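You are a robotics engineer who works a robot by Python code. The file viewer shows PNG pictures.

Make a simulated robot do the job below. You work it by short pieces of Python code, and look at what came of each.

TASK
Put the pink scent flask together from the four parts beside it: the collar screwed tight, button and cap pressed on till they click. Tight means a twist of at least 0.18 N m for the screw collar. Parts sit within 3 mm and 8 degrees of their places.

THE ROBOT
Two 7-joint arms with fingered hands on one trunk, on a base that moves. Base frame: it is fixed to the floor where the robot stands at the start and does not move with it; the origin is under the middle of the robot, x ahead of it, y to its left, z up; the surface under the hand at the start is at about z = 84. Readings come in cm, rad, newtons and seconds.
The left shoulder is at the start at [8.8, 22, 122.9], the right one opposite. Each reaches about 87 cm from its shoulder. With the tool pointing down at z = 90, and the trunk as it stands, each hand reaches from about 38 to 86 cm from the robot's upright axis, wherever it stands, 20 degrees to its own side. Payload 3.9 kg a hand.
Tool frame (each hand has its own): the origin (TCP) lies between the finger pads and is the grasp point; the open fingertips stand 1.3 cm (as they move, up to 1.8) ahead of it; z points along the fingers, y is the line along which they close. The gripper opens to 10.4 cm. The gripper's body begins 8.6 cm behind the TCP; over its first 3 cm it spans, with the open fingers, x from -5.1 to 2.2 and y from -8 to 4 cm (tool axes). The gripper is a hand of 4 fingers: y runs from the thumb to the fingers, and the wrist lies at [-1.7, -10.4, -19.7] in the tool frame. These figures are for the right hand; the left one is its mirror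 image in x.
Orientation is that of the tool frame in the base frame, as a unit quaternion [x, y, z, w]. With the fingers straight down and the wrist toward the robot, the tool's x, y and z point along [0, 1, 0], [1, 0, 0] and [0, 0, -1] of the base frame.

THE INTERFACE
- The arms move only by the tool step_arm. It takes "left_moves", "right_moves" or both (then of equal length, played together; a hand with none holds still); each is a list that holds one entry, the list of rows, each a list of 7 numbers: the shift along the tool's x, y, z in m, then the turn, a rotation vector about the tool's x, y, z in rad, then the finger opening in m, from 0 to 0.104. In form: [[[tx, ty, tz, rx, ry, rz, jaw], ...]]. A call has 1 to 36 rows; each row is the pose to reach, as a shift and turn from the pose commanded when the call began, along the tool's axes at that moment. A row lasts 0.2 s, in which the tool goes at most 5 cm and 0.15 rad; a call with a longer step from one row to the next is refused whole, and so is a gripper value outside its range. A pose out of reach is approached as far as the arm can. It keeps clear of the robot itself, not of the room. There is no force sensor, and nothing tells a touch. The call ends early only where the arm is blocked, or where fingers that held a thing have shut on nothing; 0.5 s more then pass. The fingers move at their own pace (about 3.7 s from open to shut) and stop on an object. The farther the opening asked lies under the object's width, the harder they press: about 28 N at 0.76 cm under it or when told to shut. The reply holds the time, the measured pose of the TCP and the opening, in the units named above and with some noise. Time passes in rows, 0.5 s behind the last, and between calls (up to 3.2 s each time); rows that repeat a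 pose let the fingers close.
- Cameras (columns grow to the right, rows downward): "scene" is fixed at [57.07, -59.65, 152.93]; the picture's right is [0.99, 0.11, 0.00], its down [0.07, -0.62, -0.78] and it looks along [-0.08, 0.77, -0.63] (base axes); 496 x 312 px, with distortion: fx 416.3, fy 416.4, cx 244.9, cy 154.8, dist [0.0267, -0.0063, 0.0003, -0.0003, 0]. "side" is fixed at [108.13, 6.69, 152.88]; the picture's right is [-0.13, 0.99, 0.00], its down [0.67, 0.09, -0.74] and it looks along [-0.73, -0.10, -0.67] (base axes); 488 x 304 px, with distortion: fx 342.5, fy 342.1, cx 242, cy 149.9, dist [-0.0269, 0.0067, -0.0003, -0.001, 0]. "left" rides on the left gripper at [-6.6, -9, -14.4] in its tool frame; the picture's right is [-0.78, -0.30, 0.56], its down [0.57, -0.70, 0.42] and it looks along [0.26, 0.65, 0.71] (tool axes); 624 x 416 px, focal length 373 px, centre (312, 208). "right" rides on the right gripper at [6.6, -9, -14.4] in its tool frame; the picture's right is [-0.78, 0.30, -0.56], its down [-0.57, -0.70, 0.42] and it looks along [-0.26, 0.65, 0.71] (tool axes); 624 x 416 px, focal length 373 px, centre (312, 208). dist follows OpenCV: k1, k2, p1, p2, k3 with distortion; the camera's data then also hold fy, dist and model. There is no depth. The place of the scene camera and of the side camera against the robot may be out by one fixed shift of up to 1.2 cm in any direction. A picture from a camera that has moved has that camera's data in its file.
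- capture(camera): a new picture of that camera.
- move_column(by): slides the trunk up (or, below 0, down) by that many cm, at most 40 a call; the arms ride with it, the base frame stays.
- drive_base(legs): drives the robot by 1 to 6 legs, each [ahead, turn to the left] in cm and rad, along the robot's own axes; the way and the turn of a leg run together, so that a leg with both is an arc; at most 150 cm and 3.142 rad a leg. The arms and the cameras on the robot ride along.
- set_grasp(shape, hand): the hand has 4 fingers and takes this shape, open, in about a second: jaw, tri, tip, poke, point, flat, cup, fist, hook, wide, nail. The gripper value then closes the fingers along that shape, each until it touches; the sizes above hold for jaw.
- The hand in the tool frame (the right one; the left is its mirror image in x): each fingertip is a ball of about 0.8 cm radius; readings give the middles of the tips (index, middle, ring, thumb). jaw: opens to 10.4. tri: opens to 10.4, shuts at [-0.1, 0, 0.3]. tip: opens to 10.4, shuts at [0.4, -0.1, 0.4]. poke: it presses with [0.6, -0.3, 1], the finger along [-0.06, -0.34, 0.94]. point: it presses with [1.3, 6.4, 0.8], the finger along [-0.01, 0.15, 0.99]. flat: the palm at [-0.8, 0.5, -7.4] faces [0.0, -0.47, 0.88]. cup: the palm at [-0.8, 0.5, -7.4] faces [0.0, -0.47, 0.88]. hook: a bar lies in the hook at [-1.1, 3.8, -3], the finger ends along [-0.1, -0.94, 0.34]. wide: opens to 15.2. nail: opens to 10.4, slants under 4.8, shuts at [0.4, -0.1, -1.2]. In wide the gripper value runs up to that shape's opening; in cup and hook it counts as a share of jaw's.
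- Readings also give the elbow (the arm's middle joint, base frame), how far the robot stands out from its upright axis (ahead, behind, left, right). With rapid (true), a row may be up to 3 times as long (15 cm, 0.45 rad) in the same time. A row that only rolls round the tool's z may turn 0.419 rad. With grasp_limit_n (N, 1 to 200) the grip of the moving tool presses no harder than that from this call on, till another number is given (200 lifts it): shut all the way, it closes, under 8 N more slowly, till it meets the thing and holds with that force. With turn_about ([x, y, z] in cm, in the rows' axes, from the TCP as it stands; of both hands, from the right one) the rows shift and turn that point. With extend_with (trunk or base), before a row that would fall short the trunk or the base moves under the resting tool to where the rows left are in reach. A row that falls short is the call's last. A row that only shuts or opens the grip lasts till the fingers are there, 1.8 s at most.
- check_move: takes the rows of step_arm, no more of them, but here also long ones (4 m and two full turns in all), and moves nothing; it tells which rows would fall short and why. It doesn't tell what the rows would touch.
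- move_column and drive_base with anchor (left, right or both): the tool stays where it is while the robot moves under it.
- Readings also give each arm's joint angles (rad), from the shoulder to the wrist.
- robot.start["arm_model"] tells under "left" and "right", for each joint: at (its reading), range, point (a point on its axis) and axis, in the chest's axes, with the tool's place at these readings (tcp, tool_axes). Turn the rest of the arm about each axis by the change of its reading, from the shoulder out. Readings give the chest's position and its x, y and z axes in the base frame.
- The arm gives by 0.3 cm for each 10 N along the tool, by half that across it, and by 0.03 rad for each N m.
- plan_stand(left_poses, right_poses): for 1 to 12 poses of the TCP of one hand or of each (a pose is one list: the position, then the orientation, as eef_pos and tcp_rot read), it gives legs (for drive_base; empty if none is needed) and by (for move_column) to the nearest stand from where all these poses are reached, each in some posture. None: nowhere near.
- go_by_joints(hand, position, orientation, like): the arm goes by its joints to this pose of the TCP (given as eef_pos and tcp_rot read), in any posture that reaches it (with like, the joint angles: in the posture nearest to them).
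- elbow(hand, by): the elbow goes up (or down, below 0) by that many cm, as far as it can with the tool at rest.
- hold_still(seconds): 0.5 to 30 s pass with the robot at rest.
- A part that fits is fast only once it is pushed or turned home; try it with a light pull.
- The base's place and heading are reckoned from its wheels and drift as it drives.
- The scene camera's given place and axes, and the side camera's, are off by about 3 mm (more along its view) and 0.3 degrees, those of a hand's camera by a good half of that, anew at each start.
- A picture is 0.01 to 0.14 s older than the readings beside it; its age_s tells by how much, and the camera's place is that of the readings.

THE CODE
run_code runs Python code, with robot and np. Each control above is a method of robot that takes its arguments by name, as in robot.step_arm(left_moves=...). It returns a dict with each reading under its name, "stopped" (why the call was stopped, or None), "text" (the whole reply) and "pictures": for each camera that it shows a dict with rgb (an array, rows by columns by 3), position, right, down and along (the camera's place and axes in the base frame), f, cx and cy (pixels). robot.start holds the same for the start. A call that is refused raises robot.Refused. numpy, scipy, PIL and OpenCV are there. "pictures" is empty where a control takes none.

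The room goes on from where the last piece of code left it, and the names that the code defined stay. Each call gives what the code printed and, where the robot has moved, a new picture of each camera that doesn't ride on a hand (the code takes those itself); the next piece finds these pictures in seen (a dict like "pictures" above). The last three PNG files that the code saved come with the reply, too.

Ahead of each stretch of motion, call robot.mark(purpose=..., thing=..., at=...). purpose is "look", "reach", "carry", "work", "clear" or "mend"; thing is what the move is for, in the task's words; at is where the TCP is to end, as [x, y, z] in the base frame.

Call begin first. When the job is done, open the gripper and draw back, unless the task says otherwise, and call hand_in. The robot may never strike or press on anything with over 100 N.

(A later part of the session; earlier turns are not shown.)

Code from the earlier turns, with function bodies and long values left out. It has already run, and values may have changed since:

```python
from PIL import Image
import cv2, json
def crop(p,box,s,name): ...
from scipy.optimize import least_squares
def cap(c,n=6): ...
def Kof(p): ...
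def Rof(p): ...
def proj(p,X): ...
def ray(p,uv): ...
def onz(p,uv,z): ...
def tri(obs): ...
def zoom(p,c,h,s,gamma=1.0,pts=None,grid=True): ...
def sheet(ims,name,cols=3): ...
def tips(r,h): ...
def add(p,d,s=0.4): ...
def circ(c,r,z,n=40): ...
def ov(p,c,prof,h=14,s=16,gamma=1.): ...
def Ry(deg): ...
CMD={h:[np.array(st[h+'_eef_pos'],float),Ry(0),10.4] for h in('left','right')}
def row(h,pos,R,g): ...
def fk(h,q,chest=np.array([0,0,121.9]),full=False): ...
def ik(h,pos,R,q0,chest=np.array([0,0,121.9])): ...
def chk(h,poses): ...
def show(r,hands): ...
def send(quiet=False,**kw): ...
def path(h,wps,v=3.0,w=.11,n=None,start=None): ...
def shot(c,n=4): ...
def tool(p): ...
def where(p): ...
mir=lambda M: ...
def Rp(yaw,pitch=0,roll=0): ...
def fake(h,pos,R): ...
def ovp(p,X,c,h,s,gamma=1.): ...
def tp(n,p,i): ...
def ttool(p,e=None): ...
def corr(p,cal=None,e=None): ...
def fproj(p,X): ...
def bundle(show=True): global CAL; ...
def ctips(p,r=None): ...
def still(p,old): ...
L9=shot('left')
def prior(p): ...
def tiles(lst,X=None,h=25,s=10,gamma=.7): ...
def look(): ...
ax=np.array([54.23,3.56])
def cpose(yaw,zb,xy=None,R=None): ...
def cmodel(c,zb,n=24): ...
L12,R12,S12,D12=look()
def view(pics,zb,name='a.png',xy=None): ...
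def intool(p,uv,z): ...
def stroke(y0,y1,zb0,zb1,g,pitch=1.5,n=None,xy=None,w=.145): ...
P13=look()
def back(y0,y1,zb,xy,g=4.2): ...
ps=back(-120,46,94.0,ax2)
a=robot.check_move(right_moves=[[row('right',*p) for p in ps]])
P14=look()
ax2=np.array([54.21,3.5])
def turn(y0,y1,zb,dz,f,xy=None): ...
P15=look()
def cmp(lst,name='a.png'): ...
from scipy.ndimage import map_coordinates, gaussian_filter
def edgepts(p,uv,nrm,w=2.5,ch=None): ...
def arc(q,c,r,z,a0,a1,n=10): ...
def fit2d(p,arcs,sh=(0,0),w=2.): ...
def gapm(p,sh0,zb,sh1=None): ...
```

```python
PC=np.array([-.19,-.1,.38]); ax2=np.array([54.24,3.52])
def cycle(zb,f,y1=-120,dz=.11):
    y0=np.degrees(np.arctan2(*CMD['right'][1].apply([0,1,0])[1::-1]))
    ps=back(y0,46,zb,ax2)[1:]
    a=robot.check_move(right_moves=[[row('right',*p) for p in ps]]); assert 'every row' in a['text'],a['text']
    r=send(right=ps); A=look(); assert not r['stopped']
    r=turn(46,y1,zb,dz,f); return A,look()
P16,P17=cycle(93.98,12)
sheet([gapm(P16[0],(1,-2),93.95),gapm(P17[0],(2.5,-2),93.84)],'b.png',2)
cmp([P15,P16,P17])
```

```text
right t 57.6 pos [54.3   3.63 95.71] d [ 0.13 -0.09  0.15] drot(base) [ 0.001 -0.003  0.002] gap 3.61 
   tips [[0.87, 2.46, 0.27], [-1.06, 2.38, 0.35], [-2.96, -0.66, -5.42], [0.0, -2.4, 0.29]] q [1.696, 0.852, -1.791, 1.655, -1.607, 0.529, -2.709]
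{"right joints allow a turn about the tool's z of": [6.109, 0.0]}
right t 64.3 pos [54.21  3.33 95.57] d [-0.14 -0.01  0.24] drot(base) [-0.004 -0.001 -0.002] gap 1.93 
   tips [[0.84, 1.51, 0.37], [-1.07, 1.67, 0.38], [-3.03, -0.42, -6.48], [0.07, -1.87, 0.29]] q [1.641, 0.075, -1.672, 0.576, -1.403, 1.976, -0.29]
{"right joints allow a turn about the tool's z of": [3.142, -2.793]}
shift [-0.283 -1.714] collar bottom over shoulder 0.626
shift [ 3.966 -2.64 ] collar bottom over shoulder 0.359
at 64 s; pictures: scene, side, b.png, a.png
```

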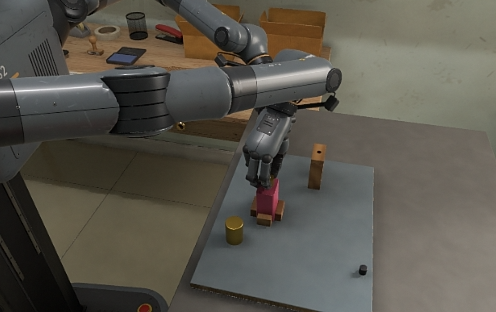

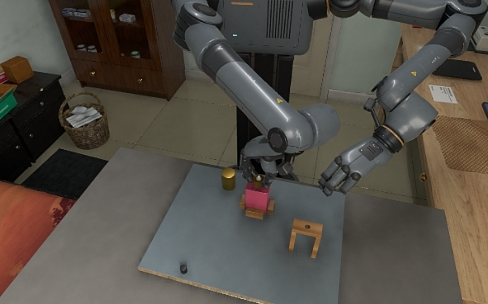

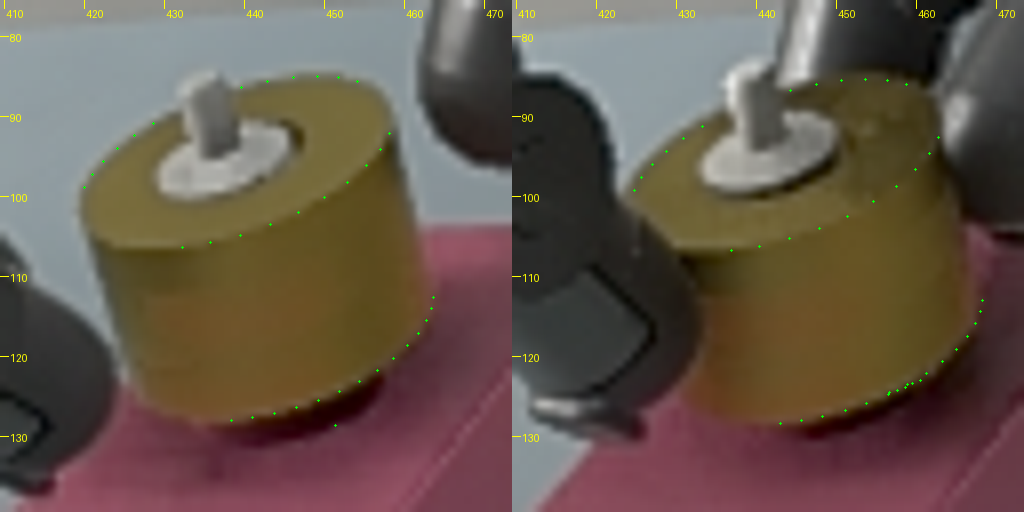

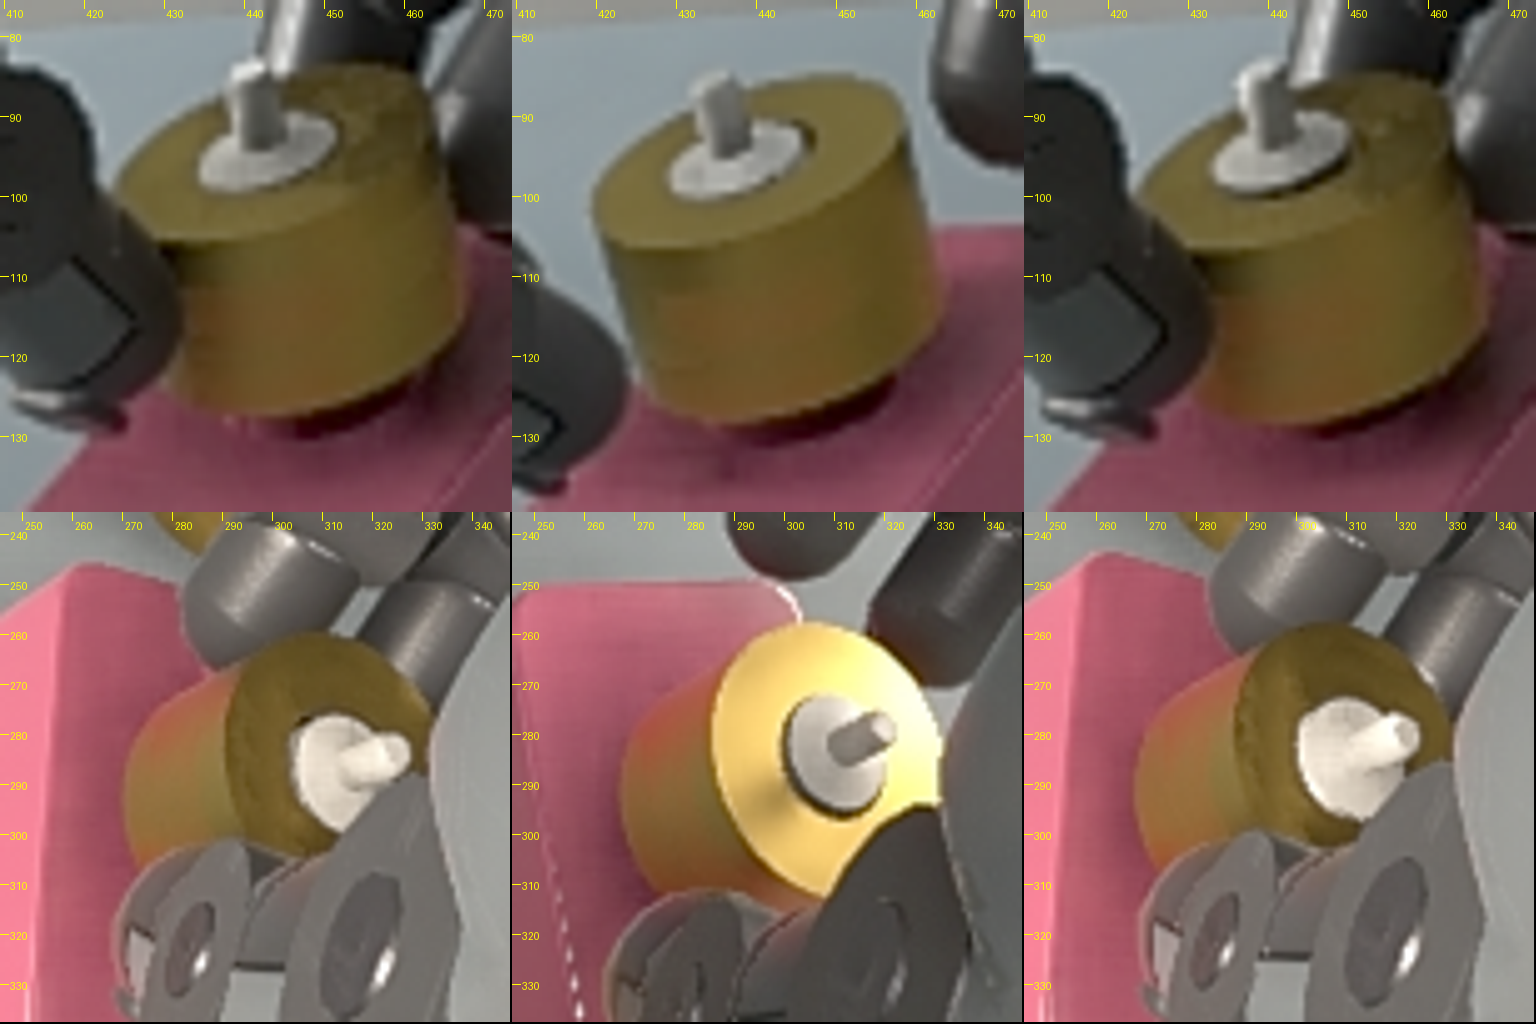

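```python
def turn(y0,y1,zb,dz,f,xy=None):
    xy=ax2 if xy is None else xy
    p,R=cpose(0,zb,xy,Ry(y0))
    ps=[(p,R,0),(p,R,0)]+stroke(y0,y1,zb-.02,zb-.03-dz,0,pitch=0,xy=xy)
    a=robot.check_move(right_moves=[[row('right',*p) for p in ps]]); assert 'every row' in a['text'],a['text']
    return send(right=ps,grasp_limit_n=f)
def tshift(p,ref,box):
    x0,y0,x1,y1=box; yy,xx=np.mgrid[y0:y1,x0:x1]
    ch=lambda q: gaussian_filter((q['fl'][...,0]-q['fl'][...,1])/(q['fl'].sum(2)+20),1)
    a=ch(ref)[y0:y1,x0:x1]; b=ch(p)
    return least_squares(lambda d:(map_coordinates(b,[yy+d[1],xx+d[0]],order=1)-a).ravel(),[.1,.1],loss='soft_l1',f_scale=.03).x
def gapm(p,sh0,zb):
    q=corr(p); dz=fproj(q,np.r_[ax,95.])-fproj(q,np.r_[ax,94.])
    fs=tshift(p,L9,(404,130,424,160)); 
    c,u1=fit2d(p,[(1.34,zb,-25,80,14),(1.34,zb+1.8,-25,70,10),(1.34,zb+1.8,120,170,6),(1.34,zb+1.8,205,250,6)],fs*1.1+[0,-.5])
    n,u2=fit2d(p,[(.55,95.85,-140,140,24)],c,w=1.6)
    print('flask',fs,'collar',c,'zb by pump %.3f'%(zb+(c-n)@dz/(dz@dz)),'by flask %.3f'%(zb+(c-fs*1.1)@dz/(dz@dz))); return zoom(p,(442,108),32,8,gamma=.7,pts=np.vstack([u1,u2]))
P18,P19=cycle(93.87,12)
ims=[gapm(p,0,z) for p,z in[(L12,94.17),(P13[0],94.07),(P14[0],94.07),(P15[0],93.98),(P16[0],93.98),(P17[0],93.88),(P18[0],93.88),(P19[0],93.78)]]
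sheet(ims[-4:],'b.png',2)
cmp([P17,P18,P19])
```

```text
right t 68.8 pos [54.12  3.66 95.56] d [-0.05 -0.06  0.11] drot(base) [ 0.    -0.004  0.004] gap 3.7 
   tips [[0.94, 2.61, 0.43], [-1.07, 2.64, 0.44], [-3.0, -0.72, -5.38], [0.01, -2.29, 0.38]] q [1.709, 0.845, -1.81, 1.655, -1.607, 0.515, -2.698]
{"right joints allow a turn about the tool's z of": [6.109, 0.0]}
right t 75.6 pos [54.3   3.29 95.36] d [-0.05 -0.05  0.05] drot(base) [-0.005 -0.003 -0.007] gap 1.51 
   tips [[0.81, 1.07, 0.49], [-1.09, 1.28, 0.39], [-2.95, -0.53, -6.48], [-0.05, -2.28, 0.32]] q [1.642, 0.077, -1.689, 0.581, -1.384, 1.967, -0.283]
{"right joints allow a turn about the tool's z of": [3.142, -2.793]}
flask [-0.458  1.317] collar [-0.445 -0.095] zb by pump 94.175 by flask 94.291
flask [ 1.17  -0.615] collar [ 2.945 -1.981] zb by pump 94.080 by flask 94.138
flask [ 0.691 -0.42 ] collar [ 1.101 -1.807] zb by pump 94.094 by flask 94.170
flask [ 2.359 -0.836] collar [ 4.329 -1.753] zb by pump 94.012 by flask 94.009
flask [-0.131  0.223] collar [-0.162 -1.354] zb by pump 94.026 by flask 94.107
flask [ 2.157 -0.835] collar [ 4.08  -2.167] zb by pump 93.926 by flask 93.943
flask [0.964 0.385] collar [ 0.893 -2.054] zb by pump 93.935 by flask 94.080
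flask [0.271 1.055] collar [1.204 0.091] zb by pump 93.839 by flask 93.846
at 76 s; pictures: scene, side, b.png, a.png
```

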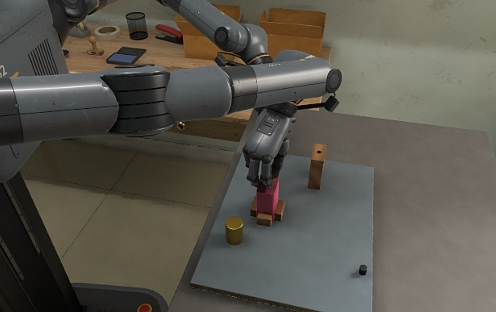

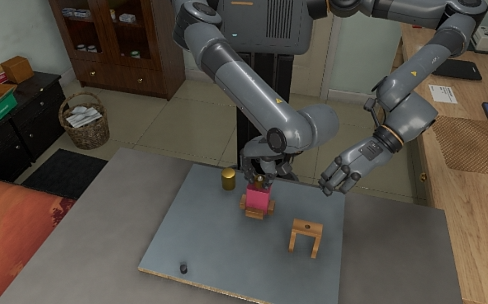

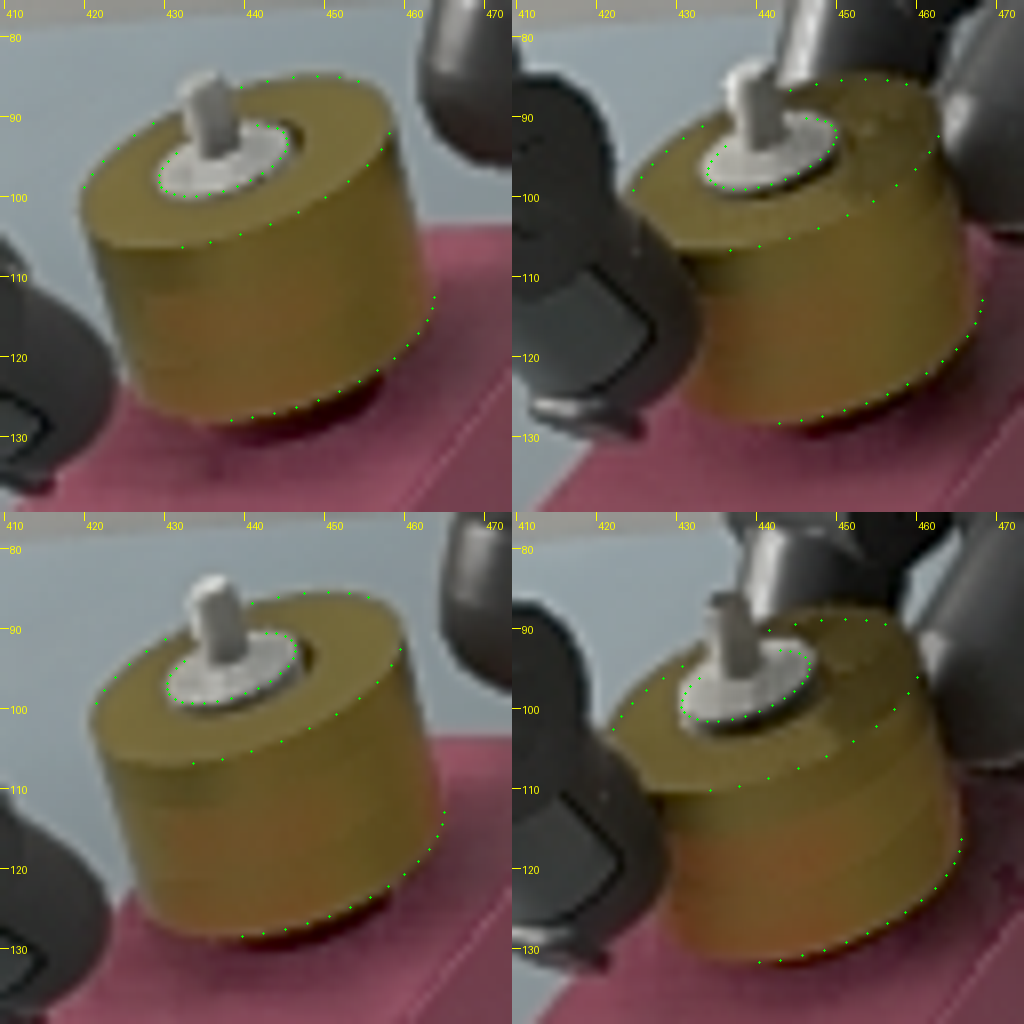

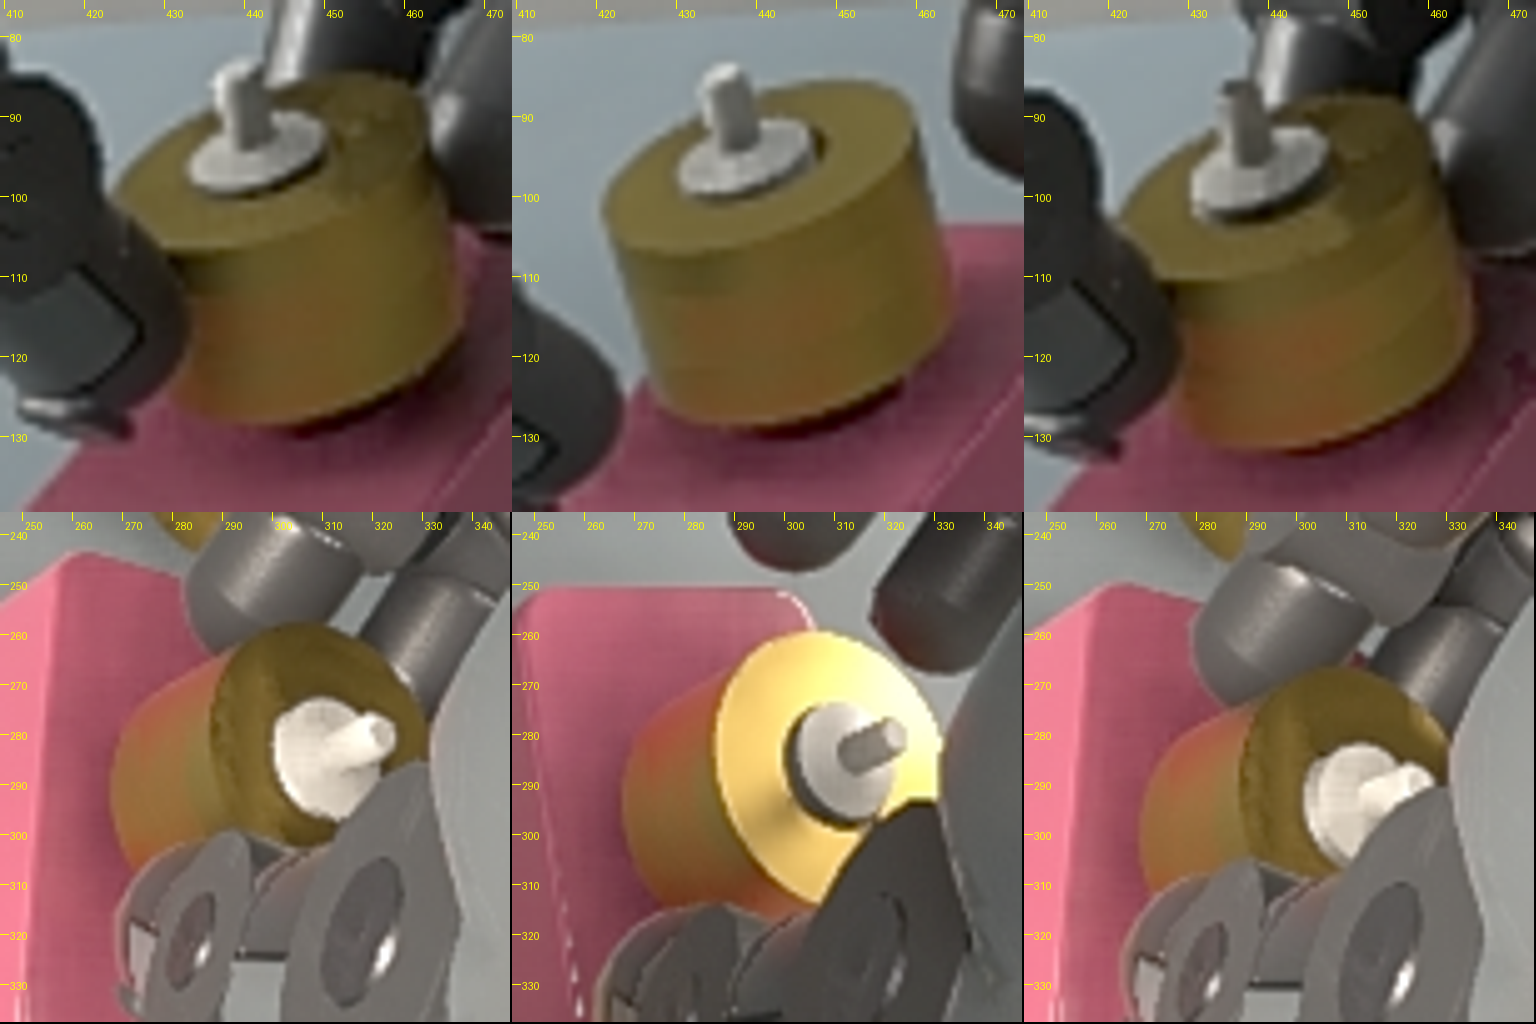

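```python
def centre(r,h='right'):
    T=np.array(r[h+'_fingertips'])[[0,1,3],:2]; A=2*(T[1:]-T[0]); b=(T[1:]**2).sum(1)-(T[0]**2).sum(); c=np.linalg.solve(A,b); return c,np.linalg.norm(T[0]-c)
def regrip(zb,f,y1=46):
    global PC
    PC=np.array([-.17,-.02,.38])
    y0=np.degrees(np.arctan2(*CMD['right'][1].apply([0,1,0])[1::-1]))
    ps=back(y0,y1,zb,ax2)[1:]; ps[0]=(CMD['right'][0],CMD['right'][1],4.2)
    p,R,_=ps[-1]; ps[-2]=ps[-2][:2]+(3.7,); ps[-1]=(p,R,3.2); ps+=[(p,R,2.8),(p,R,0)]
    a=robot.check_move(right_moves=[[row('right',*p) for p in ps]]); assert 'every row' in a['text'],a['text']
    r=send(right=ps,grasp_limit_n=f); assert not r['stopped']
    c,rad=centre(r); print('centre',c,rad); PC=np.array([(c[0]-.17)/2,c[1]-.03,.38]); return r
def screw(zb,y0=46,y1=-120,dz=.09,**k):
    ps=stroke(y0,y1,zb-.02,zb-.03-dz,0,pitch=0,xy=ax2,**k)
    a=robot.check_move(right_moves=[[row('right',*p) for p in ps]]); assert 'every row' in a['text'],a['text']
    r=send(right=ps); print('centre',*centre(r)); return r
regrip(93.8,12); P20=look(); r=screw(93.8); P21=look()
ims=[gapm(p,0,z) for p,z in[(P20[0],93.8),(P21[0],93.72)]]
cmp([P19,P20,P21])
```

```text
right t 81.1 pos [54.12  3.67 95.39] d [-0.01  0.02  0.01] drot(base) [ 0.001 -0.003 -0.001] gap 2.45 
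   tips [[0.73, 1.72, 0.33], [-1.24, 1.88, 0.29], [-3.03, -0.74, -6.01], [0.01, -1.67, 0.25]] q [1.723, 0.841, -1.838, 1.651, -1.592, 0.494, -2.698]
{"right joints allow a turn about the tool's z of": [6.109, 0.0]}
centre [-0.386  0.186] 1.8974012053219789
right t 86.3 pos [54.46  3.48 95.28] d [-0.1  -0.04  0.02] drot(base) [ 0.001  0.002 -0.005] gap 2.36 
   tips [[0.81, 1.8, 0.39], [-1.06, 1.78, 0.31], [-2.94, -0.41, -6.45], [0.09, -1.65, 0.18]] q [1.651, 0.056, -1.724, 0.541, -1.353, 1.958, -0.307]
{"right joints allow a turn about the tool's z of": [3.491, -2.793]}
centre [-0.108  0.191] 1.8520359525904355
flask [-1.778  1.111] collar [-2.242 -0.874] zb by pump 93.861 by flask 93.972
flask [ 0.59 -1.35] collar [ 1.693 -2.82 ] zb by pump 93.758 by flask 93.804
at 86 s; pictures: scene, side, a.png
```

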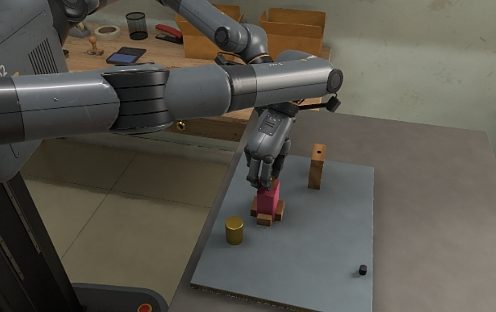

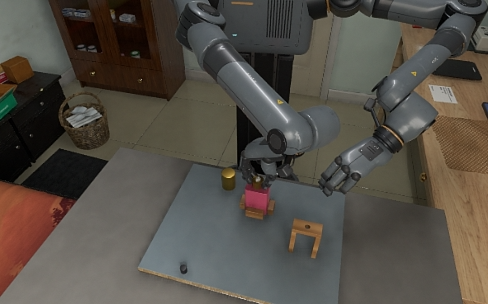

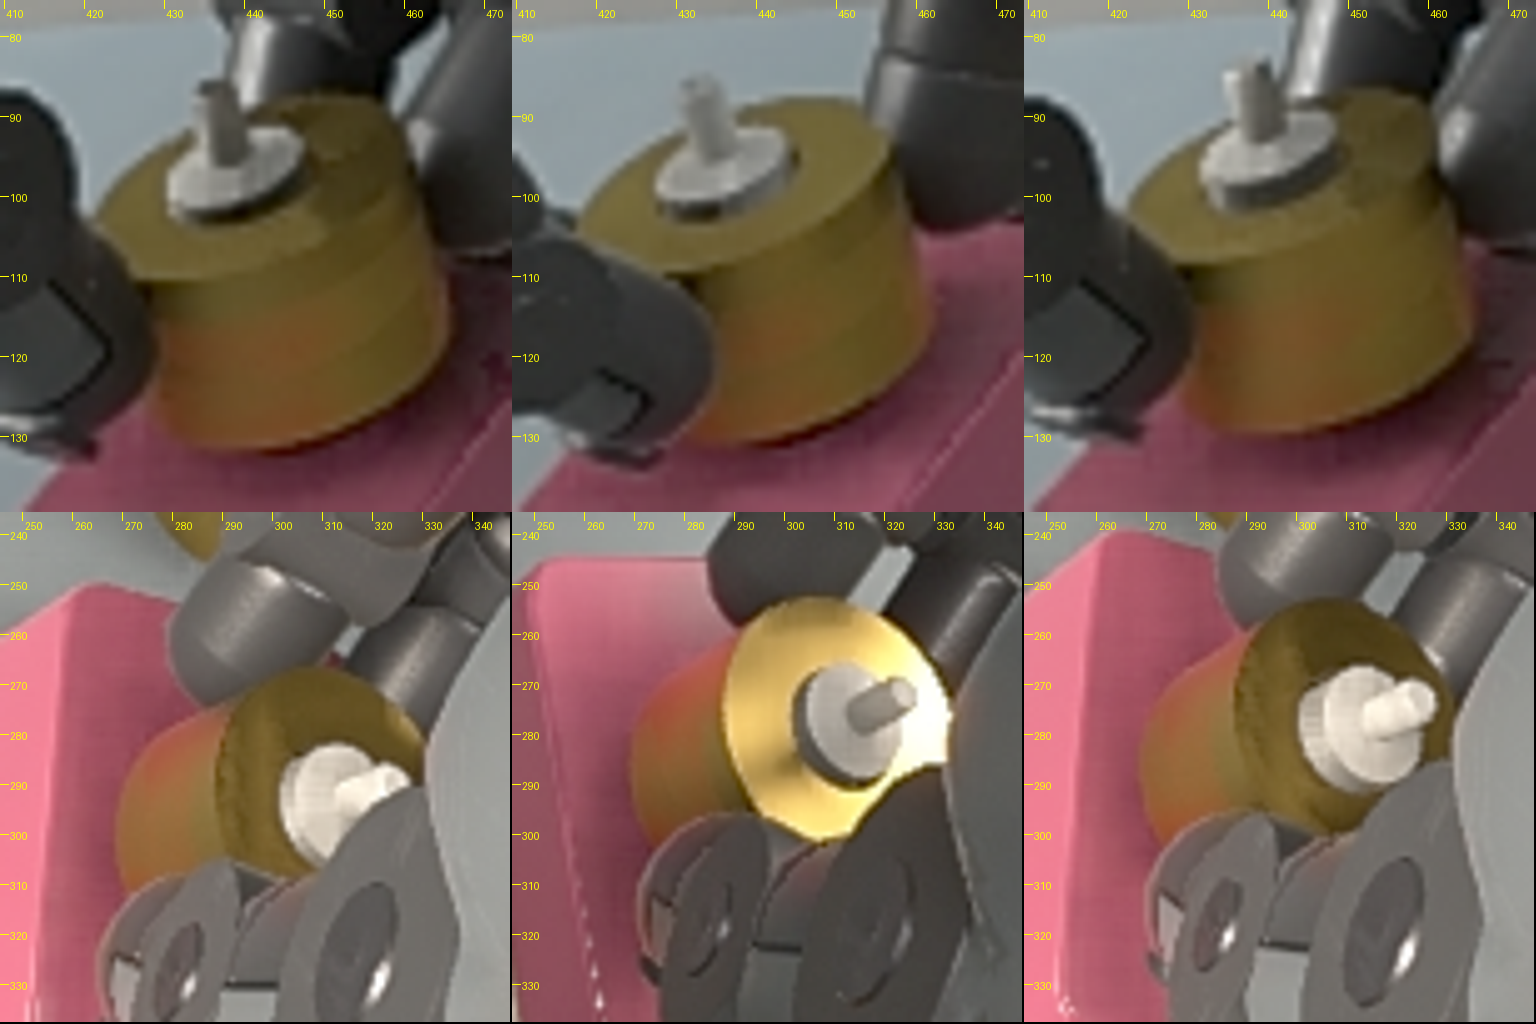

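```python
regrip(93.72,12); P22=look(); r=screw(93.72); P23=look()
ims=[gapm(p,0,z) for p,z in[(P22[0],93.72),(P23[0],93.64)]]
cmp([P21,P22,P23])
```

```text
right t 91.8 pos [54.12  3.7  95.3 ] d [-0.01  0.05  0.  ] drot(base) [ 0.001 -0.003  0.004] gap 2.52 
   tips [[0.77, 1.77, 0.31], [-1.06, 1.9, 0.32], [-2.95, -0.66, -6.05], [-0.01, -1.76, 0.2]] q [1.73, 0.838, -1.843, 1.651, -1.588, 0.494, -2.697]
{"right joints allow a turn about the tool's z of": [0.0, 0.0]}
centre [-0.265  0.147] 1.9244470715686972
right t 97.0 pos [54.33  3.53 95.11] d [-0.16  0.02 -0.07] drot(base) [ 0.001  0.004 -0.007] gap 2.23 
   tips [[0.86, 1.7, 0.37], [-1.06, 1.9, 0.32], [-3.0, -0.4, -6.48], [0.12, -1.73, 0.23]] q [1.656, 0.058, -1.744, 0.552, -1.328, 1.953, -0.304]
{"right joints allow a turn about the tool's z of": [3.142, -2.793]}
centre [-0.272  0.149] 1.919817254211202
flask [-1.67   0.836] collar [-2.148 -0.691] zb by pump 93.763 by flask 93.854
flask [ 2.24  -0.767] collar [ 4.329 -1.514] zb by pump 93.640 by flask 93.654
at 97 s; pictures: scene, side, a.png
```

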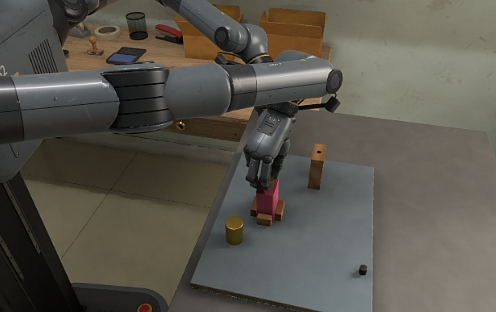

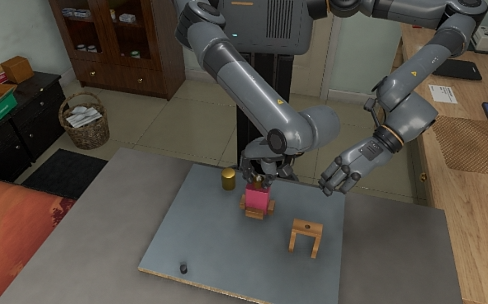

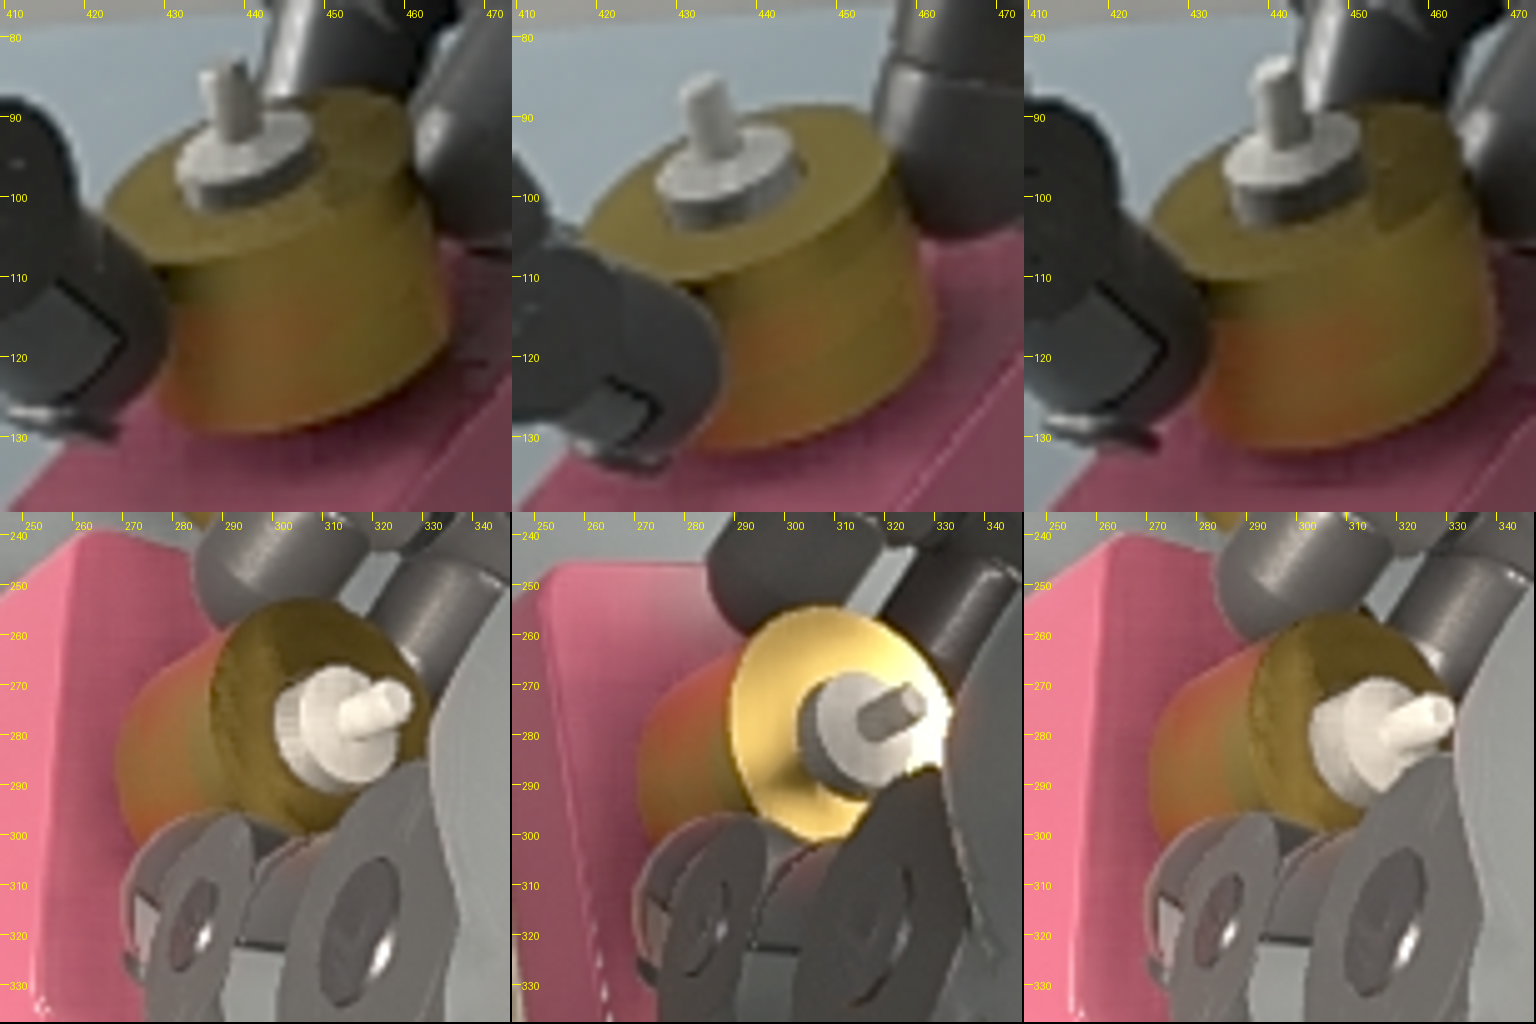

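```python
regrip(93.66,12); P24=look(); r=screw(93.66,dz=.07); P25=look()
ims=[gapm(p,0,z) for p,z in[(P24[0],93.63),(P25[0],93.56)]]
cmp([P23,P24,P25])
```

```text
right t 102.7 pos [53.93  3.56 95.27] d [-0.2  -0.09  0.03] drot(base) [ 0.006 -0.    -0.003] gap 2.53 
   tips [[0.78, 1.8, 0.26], [-1.1, 2.04, 0.24], [-2.99, -0.63, -6.1], [0.06, -1.62, 0.17]] q [1.742, 0.834, -1.861, 1.653, -1.583, 0.478, -2.688]
{"right joints allow a turn about the tool's z of": [0.0, 0.0]}
centre [-0.372  0.257] 1.9259541134168838
right t 107.9 pos [54.61  3.35 95.18] d [ 0.02 -0.23  0.04] drot(base) [ 0.001  0.002 -0.005] gap 1.86 
   tips [[0.79, 1.1, 0.18], [-1.01, 1.94, 0.41], [-3.03, -0.45, -6.4], [0.32, -1.25, 0.22]] q [1.663, 0.052, -1.77, 0.539, -1.307, 1.946, -0.314]
{"right joints allow a turn about the tool's z of": [3.491, -2.793]}
centre [-0.734  0.183] 1.7787347283362438
flask [-2.067  1.345] collar [-2.505 -0.314] zb by pump 93.667 by flask 93.777
flask [4.021 0.048] collar [ 4.725 -0.55 ] zb by pump 93.577 by flask 93.601
at 108 s; pictures: scene, side, a.png
```

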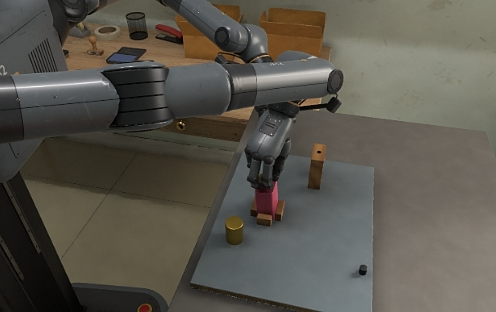

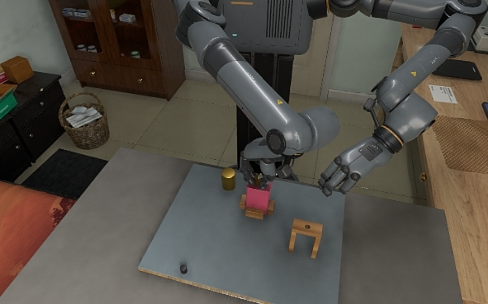

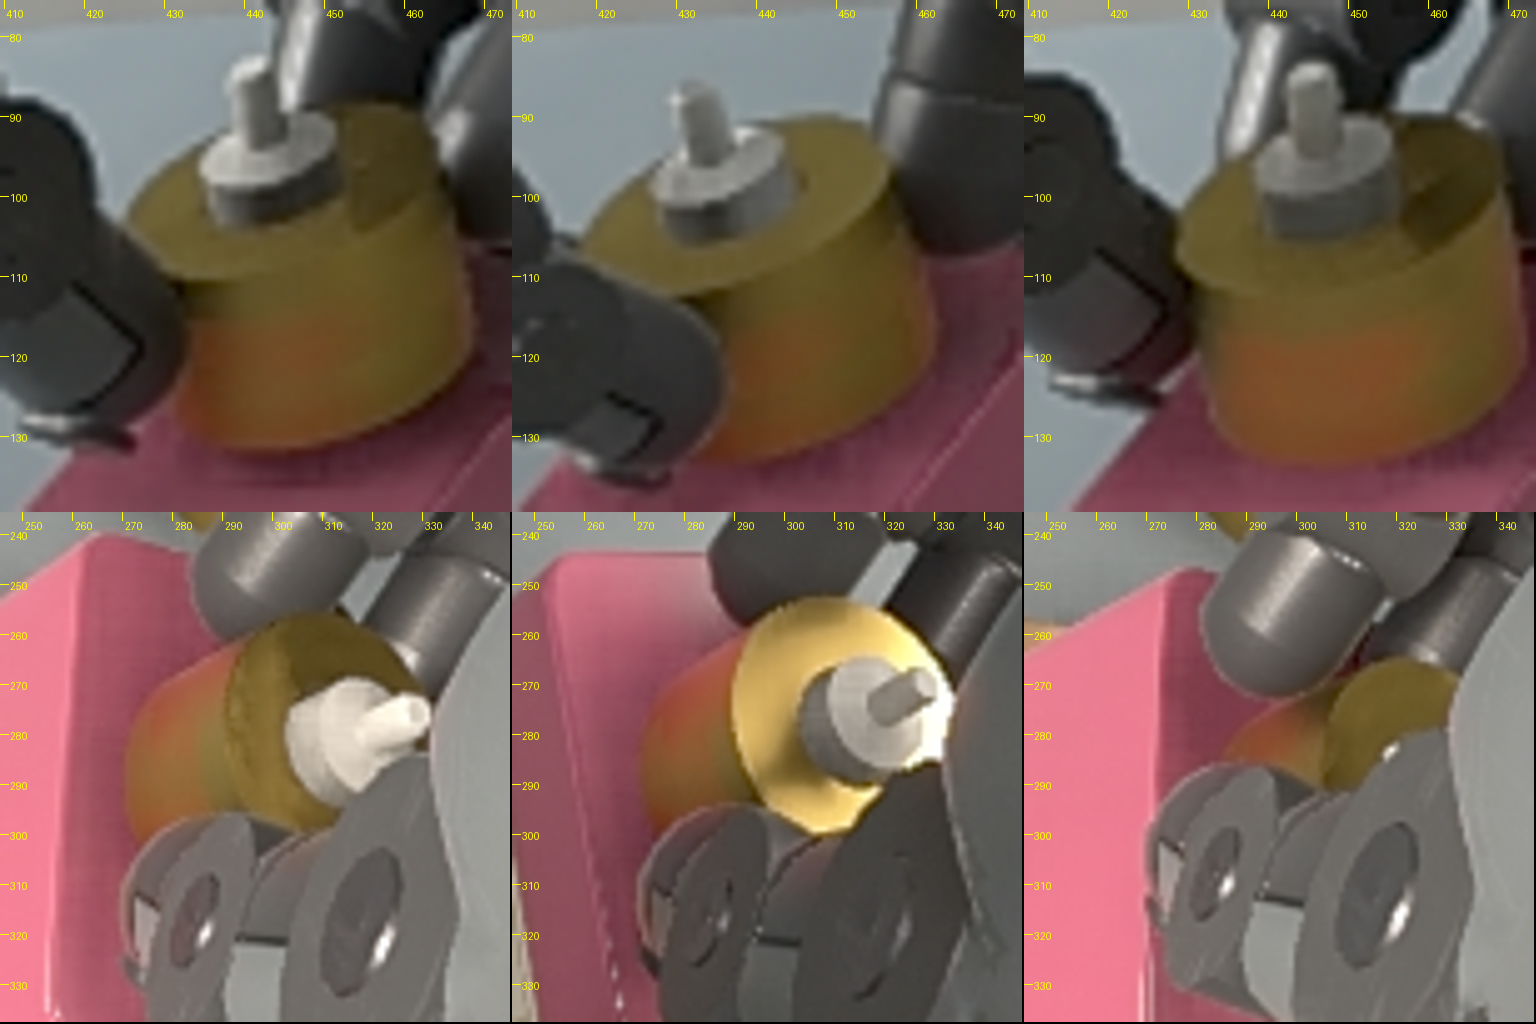

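```python
r=send(right=[(CMD['right'][0],CMD['right'][1],4.4)])
P26=look()
def posechange(pa,pb):
    """pose change of the hand camera between two pictures, from far, fixed things"""
    qa=corr(pa); ga=gaussian_filter(pa['fl'].mean(2),1.); gb=gaussian_filter(pb['fl'].mean(2),1.)
    ga=ga-gaussian_filter(ga,6); gb=gb-gaussian_filter(gb,6)
    gy,gx=np.gradient(ga); m=np.hypot(gx,gy)>2.0
    hand=np.zeros(ga.shape,np.uint8); cv2.fillPoly(hand,[np.array([[624,215],[420,100],[320,140],[215,215],[170,300],[170,416],[624,416]])],1)
    m&=hand==0; m[:8]=m[-8:]=False; m[:,:8]=m[:,-8:]=False
    v,u=np.nonzero(m); d=np.c_[(u-312)/373.2,(v-208)/373.2,np.ones(len(u))]@qa['R']
    X=qa['position']+d*((85.-qa['position'][2])/d[:,2])[:,None]
    offt=(X[:,0]-.135*X[:,1]<38)|(np.abs(X[:,1])>50)|(d[:,2]>-.05)
    X[offt]=(qa['position']+d*np.minimum(110/np.maximum(-d[:,2],.01),250)[:,None])[offt]
    a,R=ttool(pa)
    def res(e):
        uv=fproj(corr(pa,e=e[:6]),X); return map_coordinates(gb,[uv[:,1],uv[:,0]],order=1)*(1+e[6])-ga[v,u]
    s=least_squares(res,np.zeros(7)+1e-4,x_scale=[.1]*3+[.003]*3+[.1],diff_step=None,loss='soft_l1',f_scale=2)
    print('shift in tool',R.inv().apply(s.x[:3]),'turn in tool, mrad',R.inv().apply(s.x[3:6])*1000,'rms',np.std(res(np.zeros(7))),np.std(s.fun),len(u)); return m
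m=posechange(P25[1],P26[1])
im=P26[1]['rgb'].copy(); im[m]=[0,255,0]
Image.fromarray(np.vstack([np.hstack([P25[1]['rgb'],P26[1]['rgb']]),np.hstack([P25[0]['rgb'],P26[0]['rgb']]),np.hstack([im,L9['rgb']])])).save('b.png')
gapm(P26[0],0,93.56).save('a.png')
```

```text
right t 109.5 pos [54.49  3.67 95.11] d [-0.1   0.09 -0.03] drot(base) [ 0.002  0.001 -0.   ] gap 4.33 
   tips [[0.96, 2.94, 0.37], [-1.11, 3.04, 0.39], [-3.01, -0.74, -5.44], [-0.05, -3.07, 0.23]] q [1.662, 0.051, -1.77, 0.545, -1.307, 1.943, -0.312]
{"right joints allow a turn about the tool's z of": [3.491, -2.793]}
shift in tool [-0.239 -0.223  0.059] turn in tool, mrad [ 2.602 -2.16  -3.366] rms 8.366025362611346 3.3871084187615144 16643
flask [-0.082  0.149] collar [ 0.208 -1.347] zb by pump 93.598 by flask 93.674
at 110 s; pictures: scene, side, b.png, a.png
```

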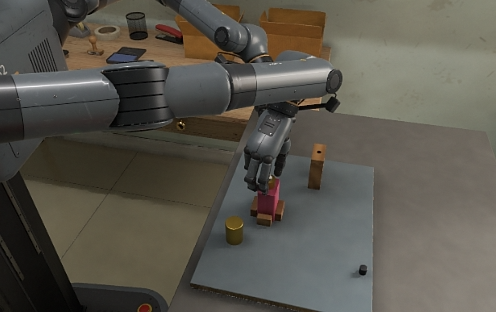

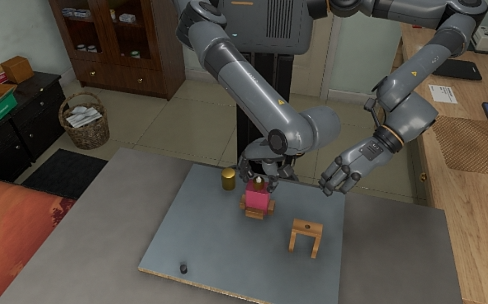

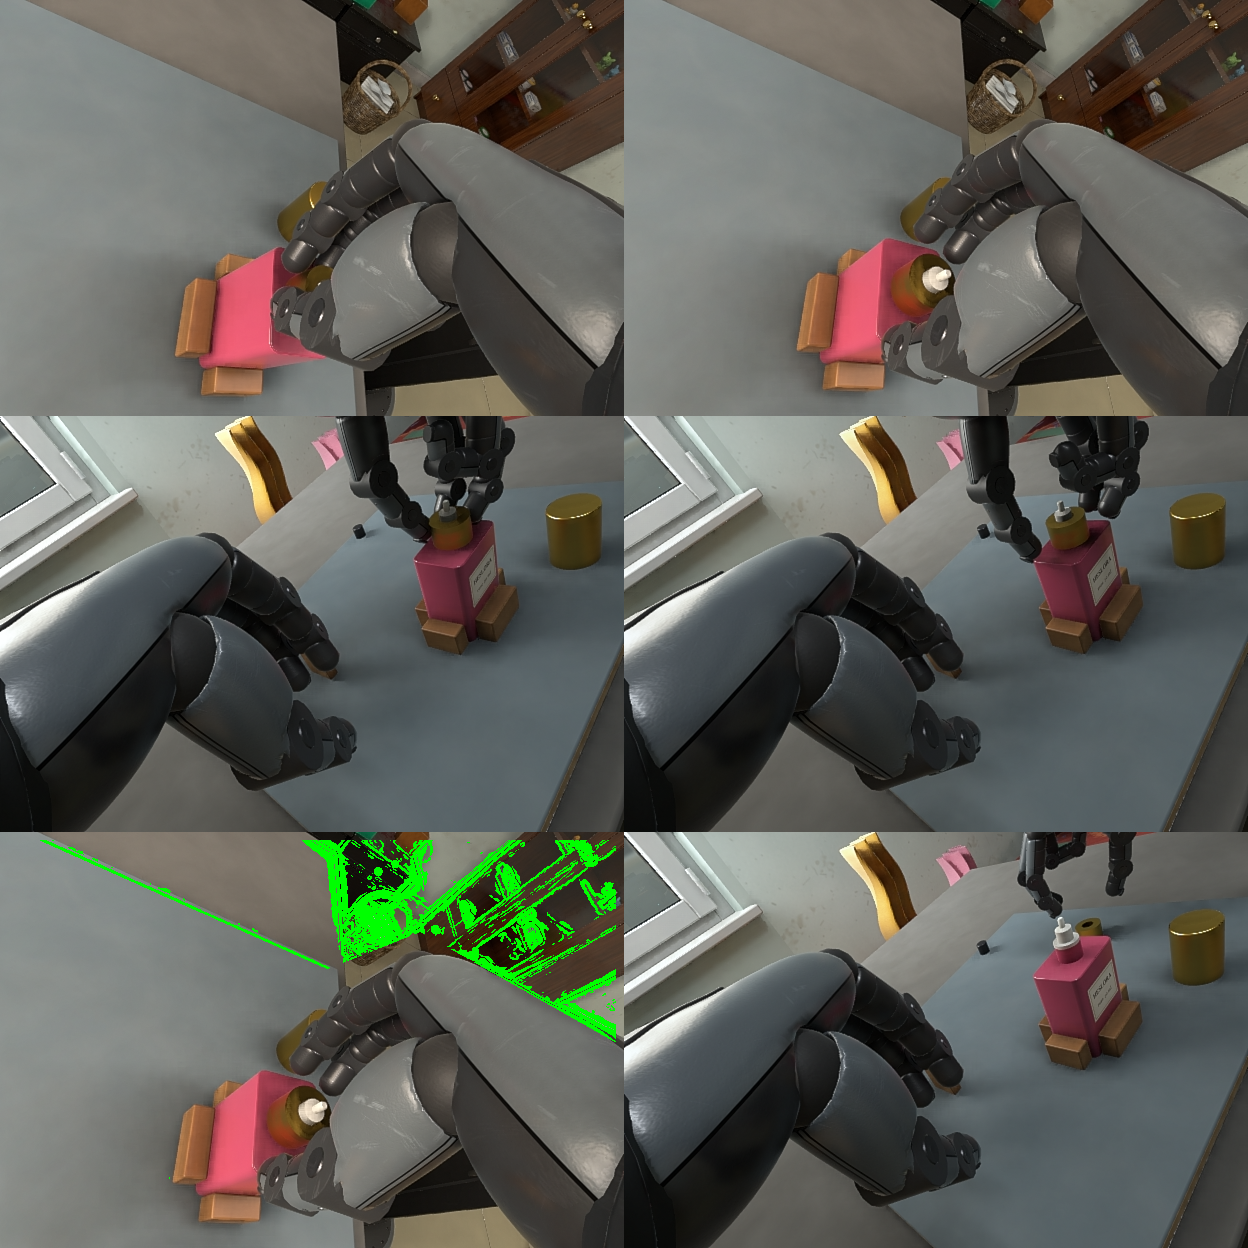

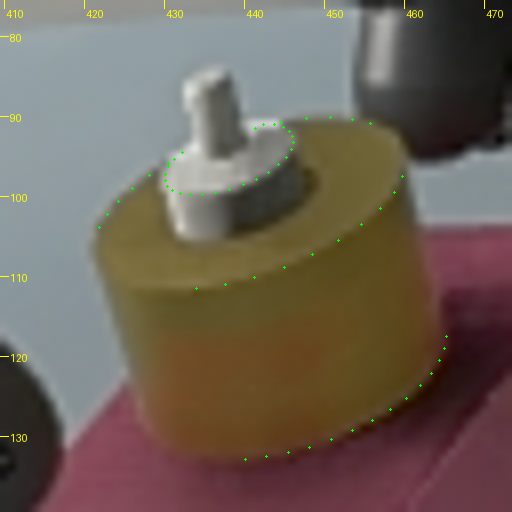

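```python
def regrip(zb,f,y1=46,pc=(-.08,0.)):
    global PC
    PC=np.array([pc[0],pc[1],.38])
    y0=np.degrees(np.arctan2(*CMD['right'][1].apply([0,1,0])[1::-1]))
    ps=back(y0,y1,zb,ax2)[1:]; ps[0]=(CMD['right'][0],CMD['right'][1],4.2)
    if CMD['right'][2]>4: ps=ps[1:]
    p,R,_=ps[-1]; ps[-2]=ps[-2][:2]+(3.7,); ps[-1]=(p,R,3.2); ps+=[(p,R,2.8),(p,R,0),(p,R,0)]
    a=robot.check_move(right_moves=[[row('right',*p) for p in ps]]); assert 'every row' in a['text'],a['text']
    r=send(right=ps,grasp_limit_n=f); assert not r['stopped']
    c,rad=centre(r); print('centre',c,rad); return r
ax2=np.array([54.22,3.52])
r=regrip(93.55,26,y1=20); P27=look(); gapm(P27[0],0,93.56)
cmp([P26,P27])
```

```text
right t 113.8 pos [54.07  3.52 94.97] d [-0.12 -0.08 -0.16] drot(base) [ 0.004 -0.001 -0.004] gap 2.15 
   tips [[0.8, 1.75, 0.26], [-1.12, 1.94, 0.33], [-3.02, -0.72, -5.99], [-0.02, -1.44, 0.21]] q [1.864, 0.731, -1.892, 1.716, -1.934, 0.73, -1.847]
{"right joints allow a turn about the tool's z of": [5.585, -0.349]}
centre [-0.309  0.335] 1.7982430088179635
flask [-1.765  0.257] collar [-2.496 -1.34 ] zb by pump 93.595 by flask 93.701
at 114 s; pictures: scene, side, a.png
```

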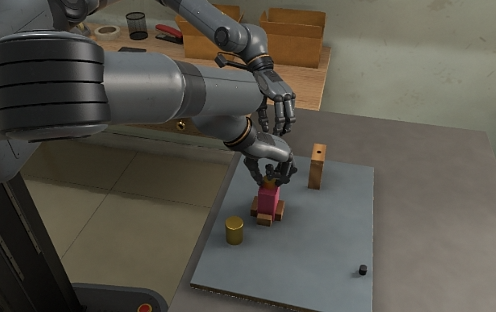

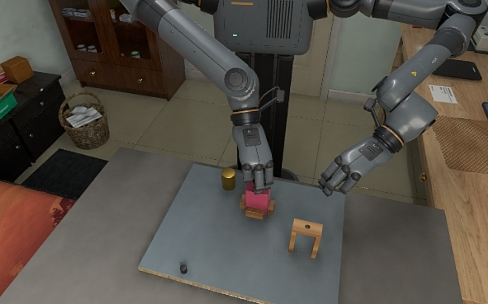

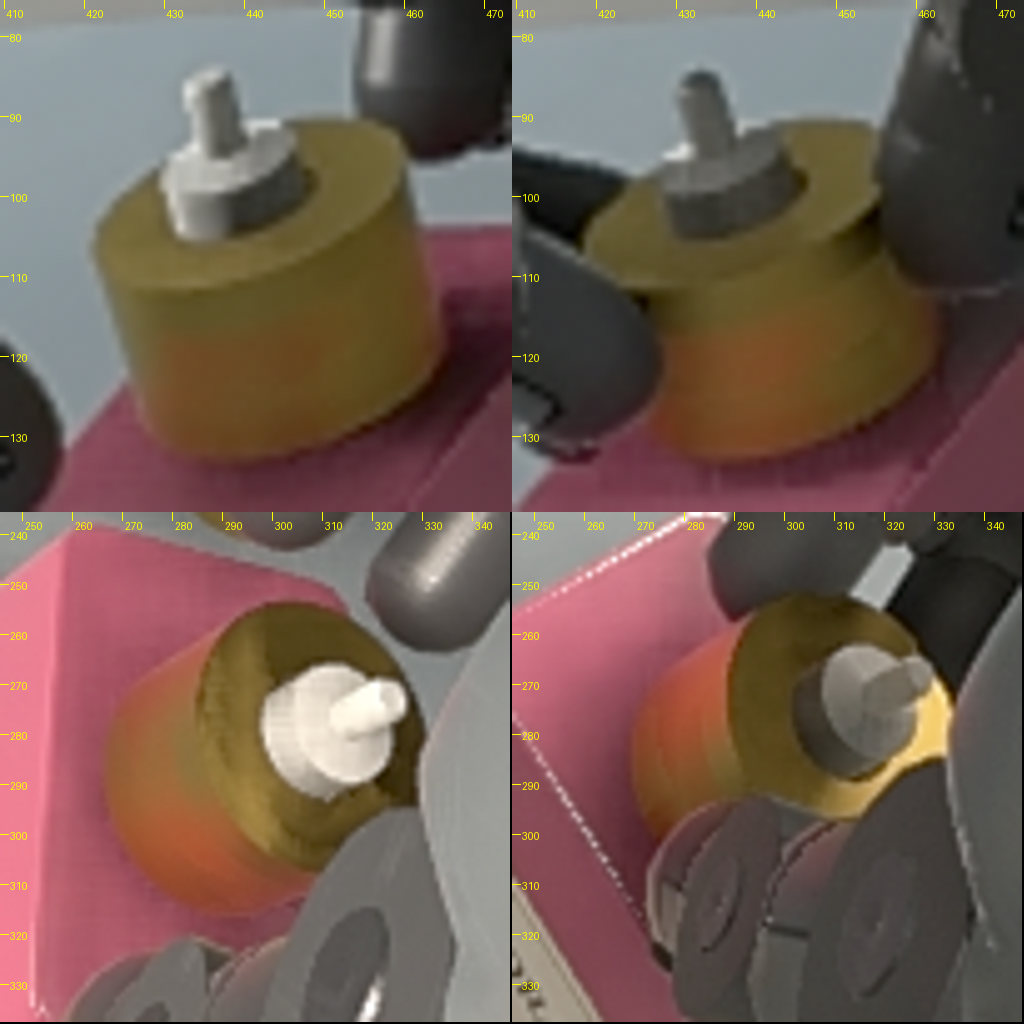

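```python
PC=np.array([-.2,.2,.38])
ps=stroke(20,-5,93.45,93.42,0,pitch=0,xy=ax2,n=7)
r=send(right=ps); print(centre(r)); P28=look(); gapm(P28[0],0,93.56); where(P27[1]); where(P28[1])
cmp([P27,P28])
sheet([zoom(p[0],(462,160),80,4,gamma=.7) for p in(P26,P27,P28)],'b.png')
```

```text
right t 115.7 pos [54.07  3.67 95.05] d [ 0.03 -0.07  0.05] drot(base) [ 0.004 -0.004  0.007] gap 2.0 
   tips [[0.77, 1.59, 0.27], [-1.06, 1.99, 0.21], [-3.08, -0.38, -6.33], [-0.02, -1.44, 0.21]] q [1.899, 0.595, -1.874, 1.665, -1.929, 1.03, -1.414]
{"right joints allow a turn about the tool's z of": [5.061, -0.698]}
(array([-0.472,  0.296]), np.float64(1.7935248495339093))
flask [ 0.79  -2.664] collar [ 1.17  -3.712] zb by pump 93.593 by flask 93.616
right settled [54.041  3.464 95.297] d [ 0.003 -0.273  0.297] drot [  4.2  -2.  433.5] mrad
right settled [53.961  3.828 95.242] d [-0.077  0.091  0.242] drot [ 3.5 -5.7  5.4] mrad
at 116 s; pictures: scene, side, a.png, b.png
```

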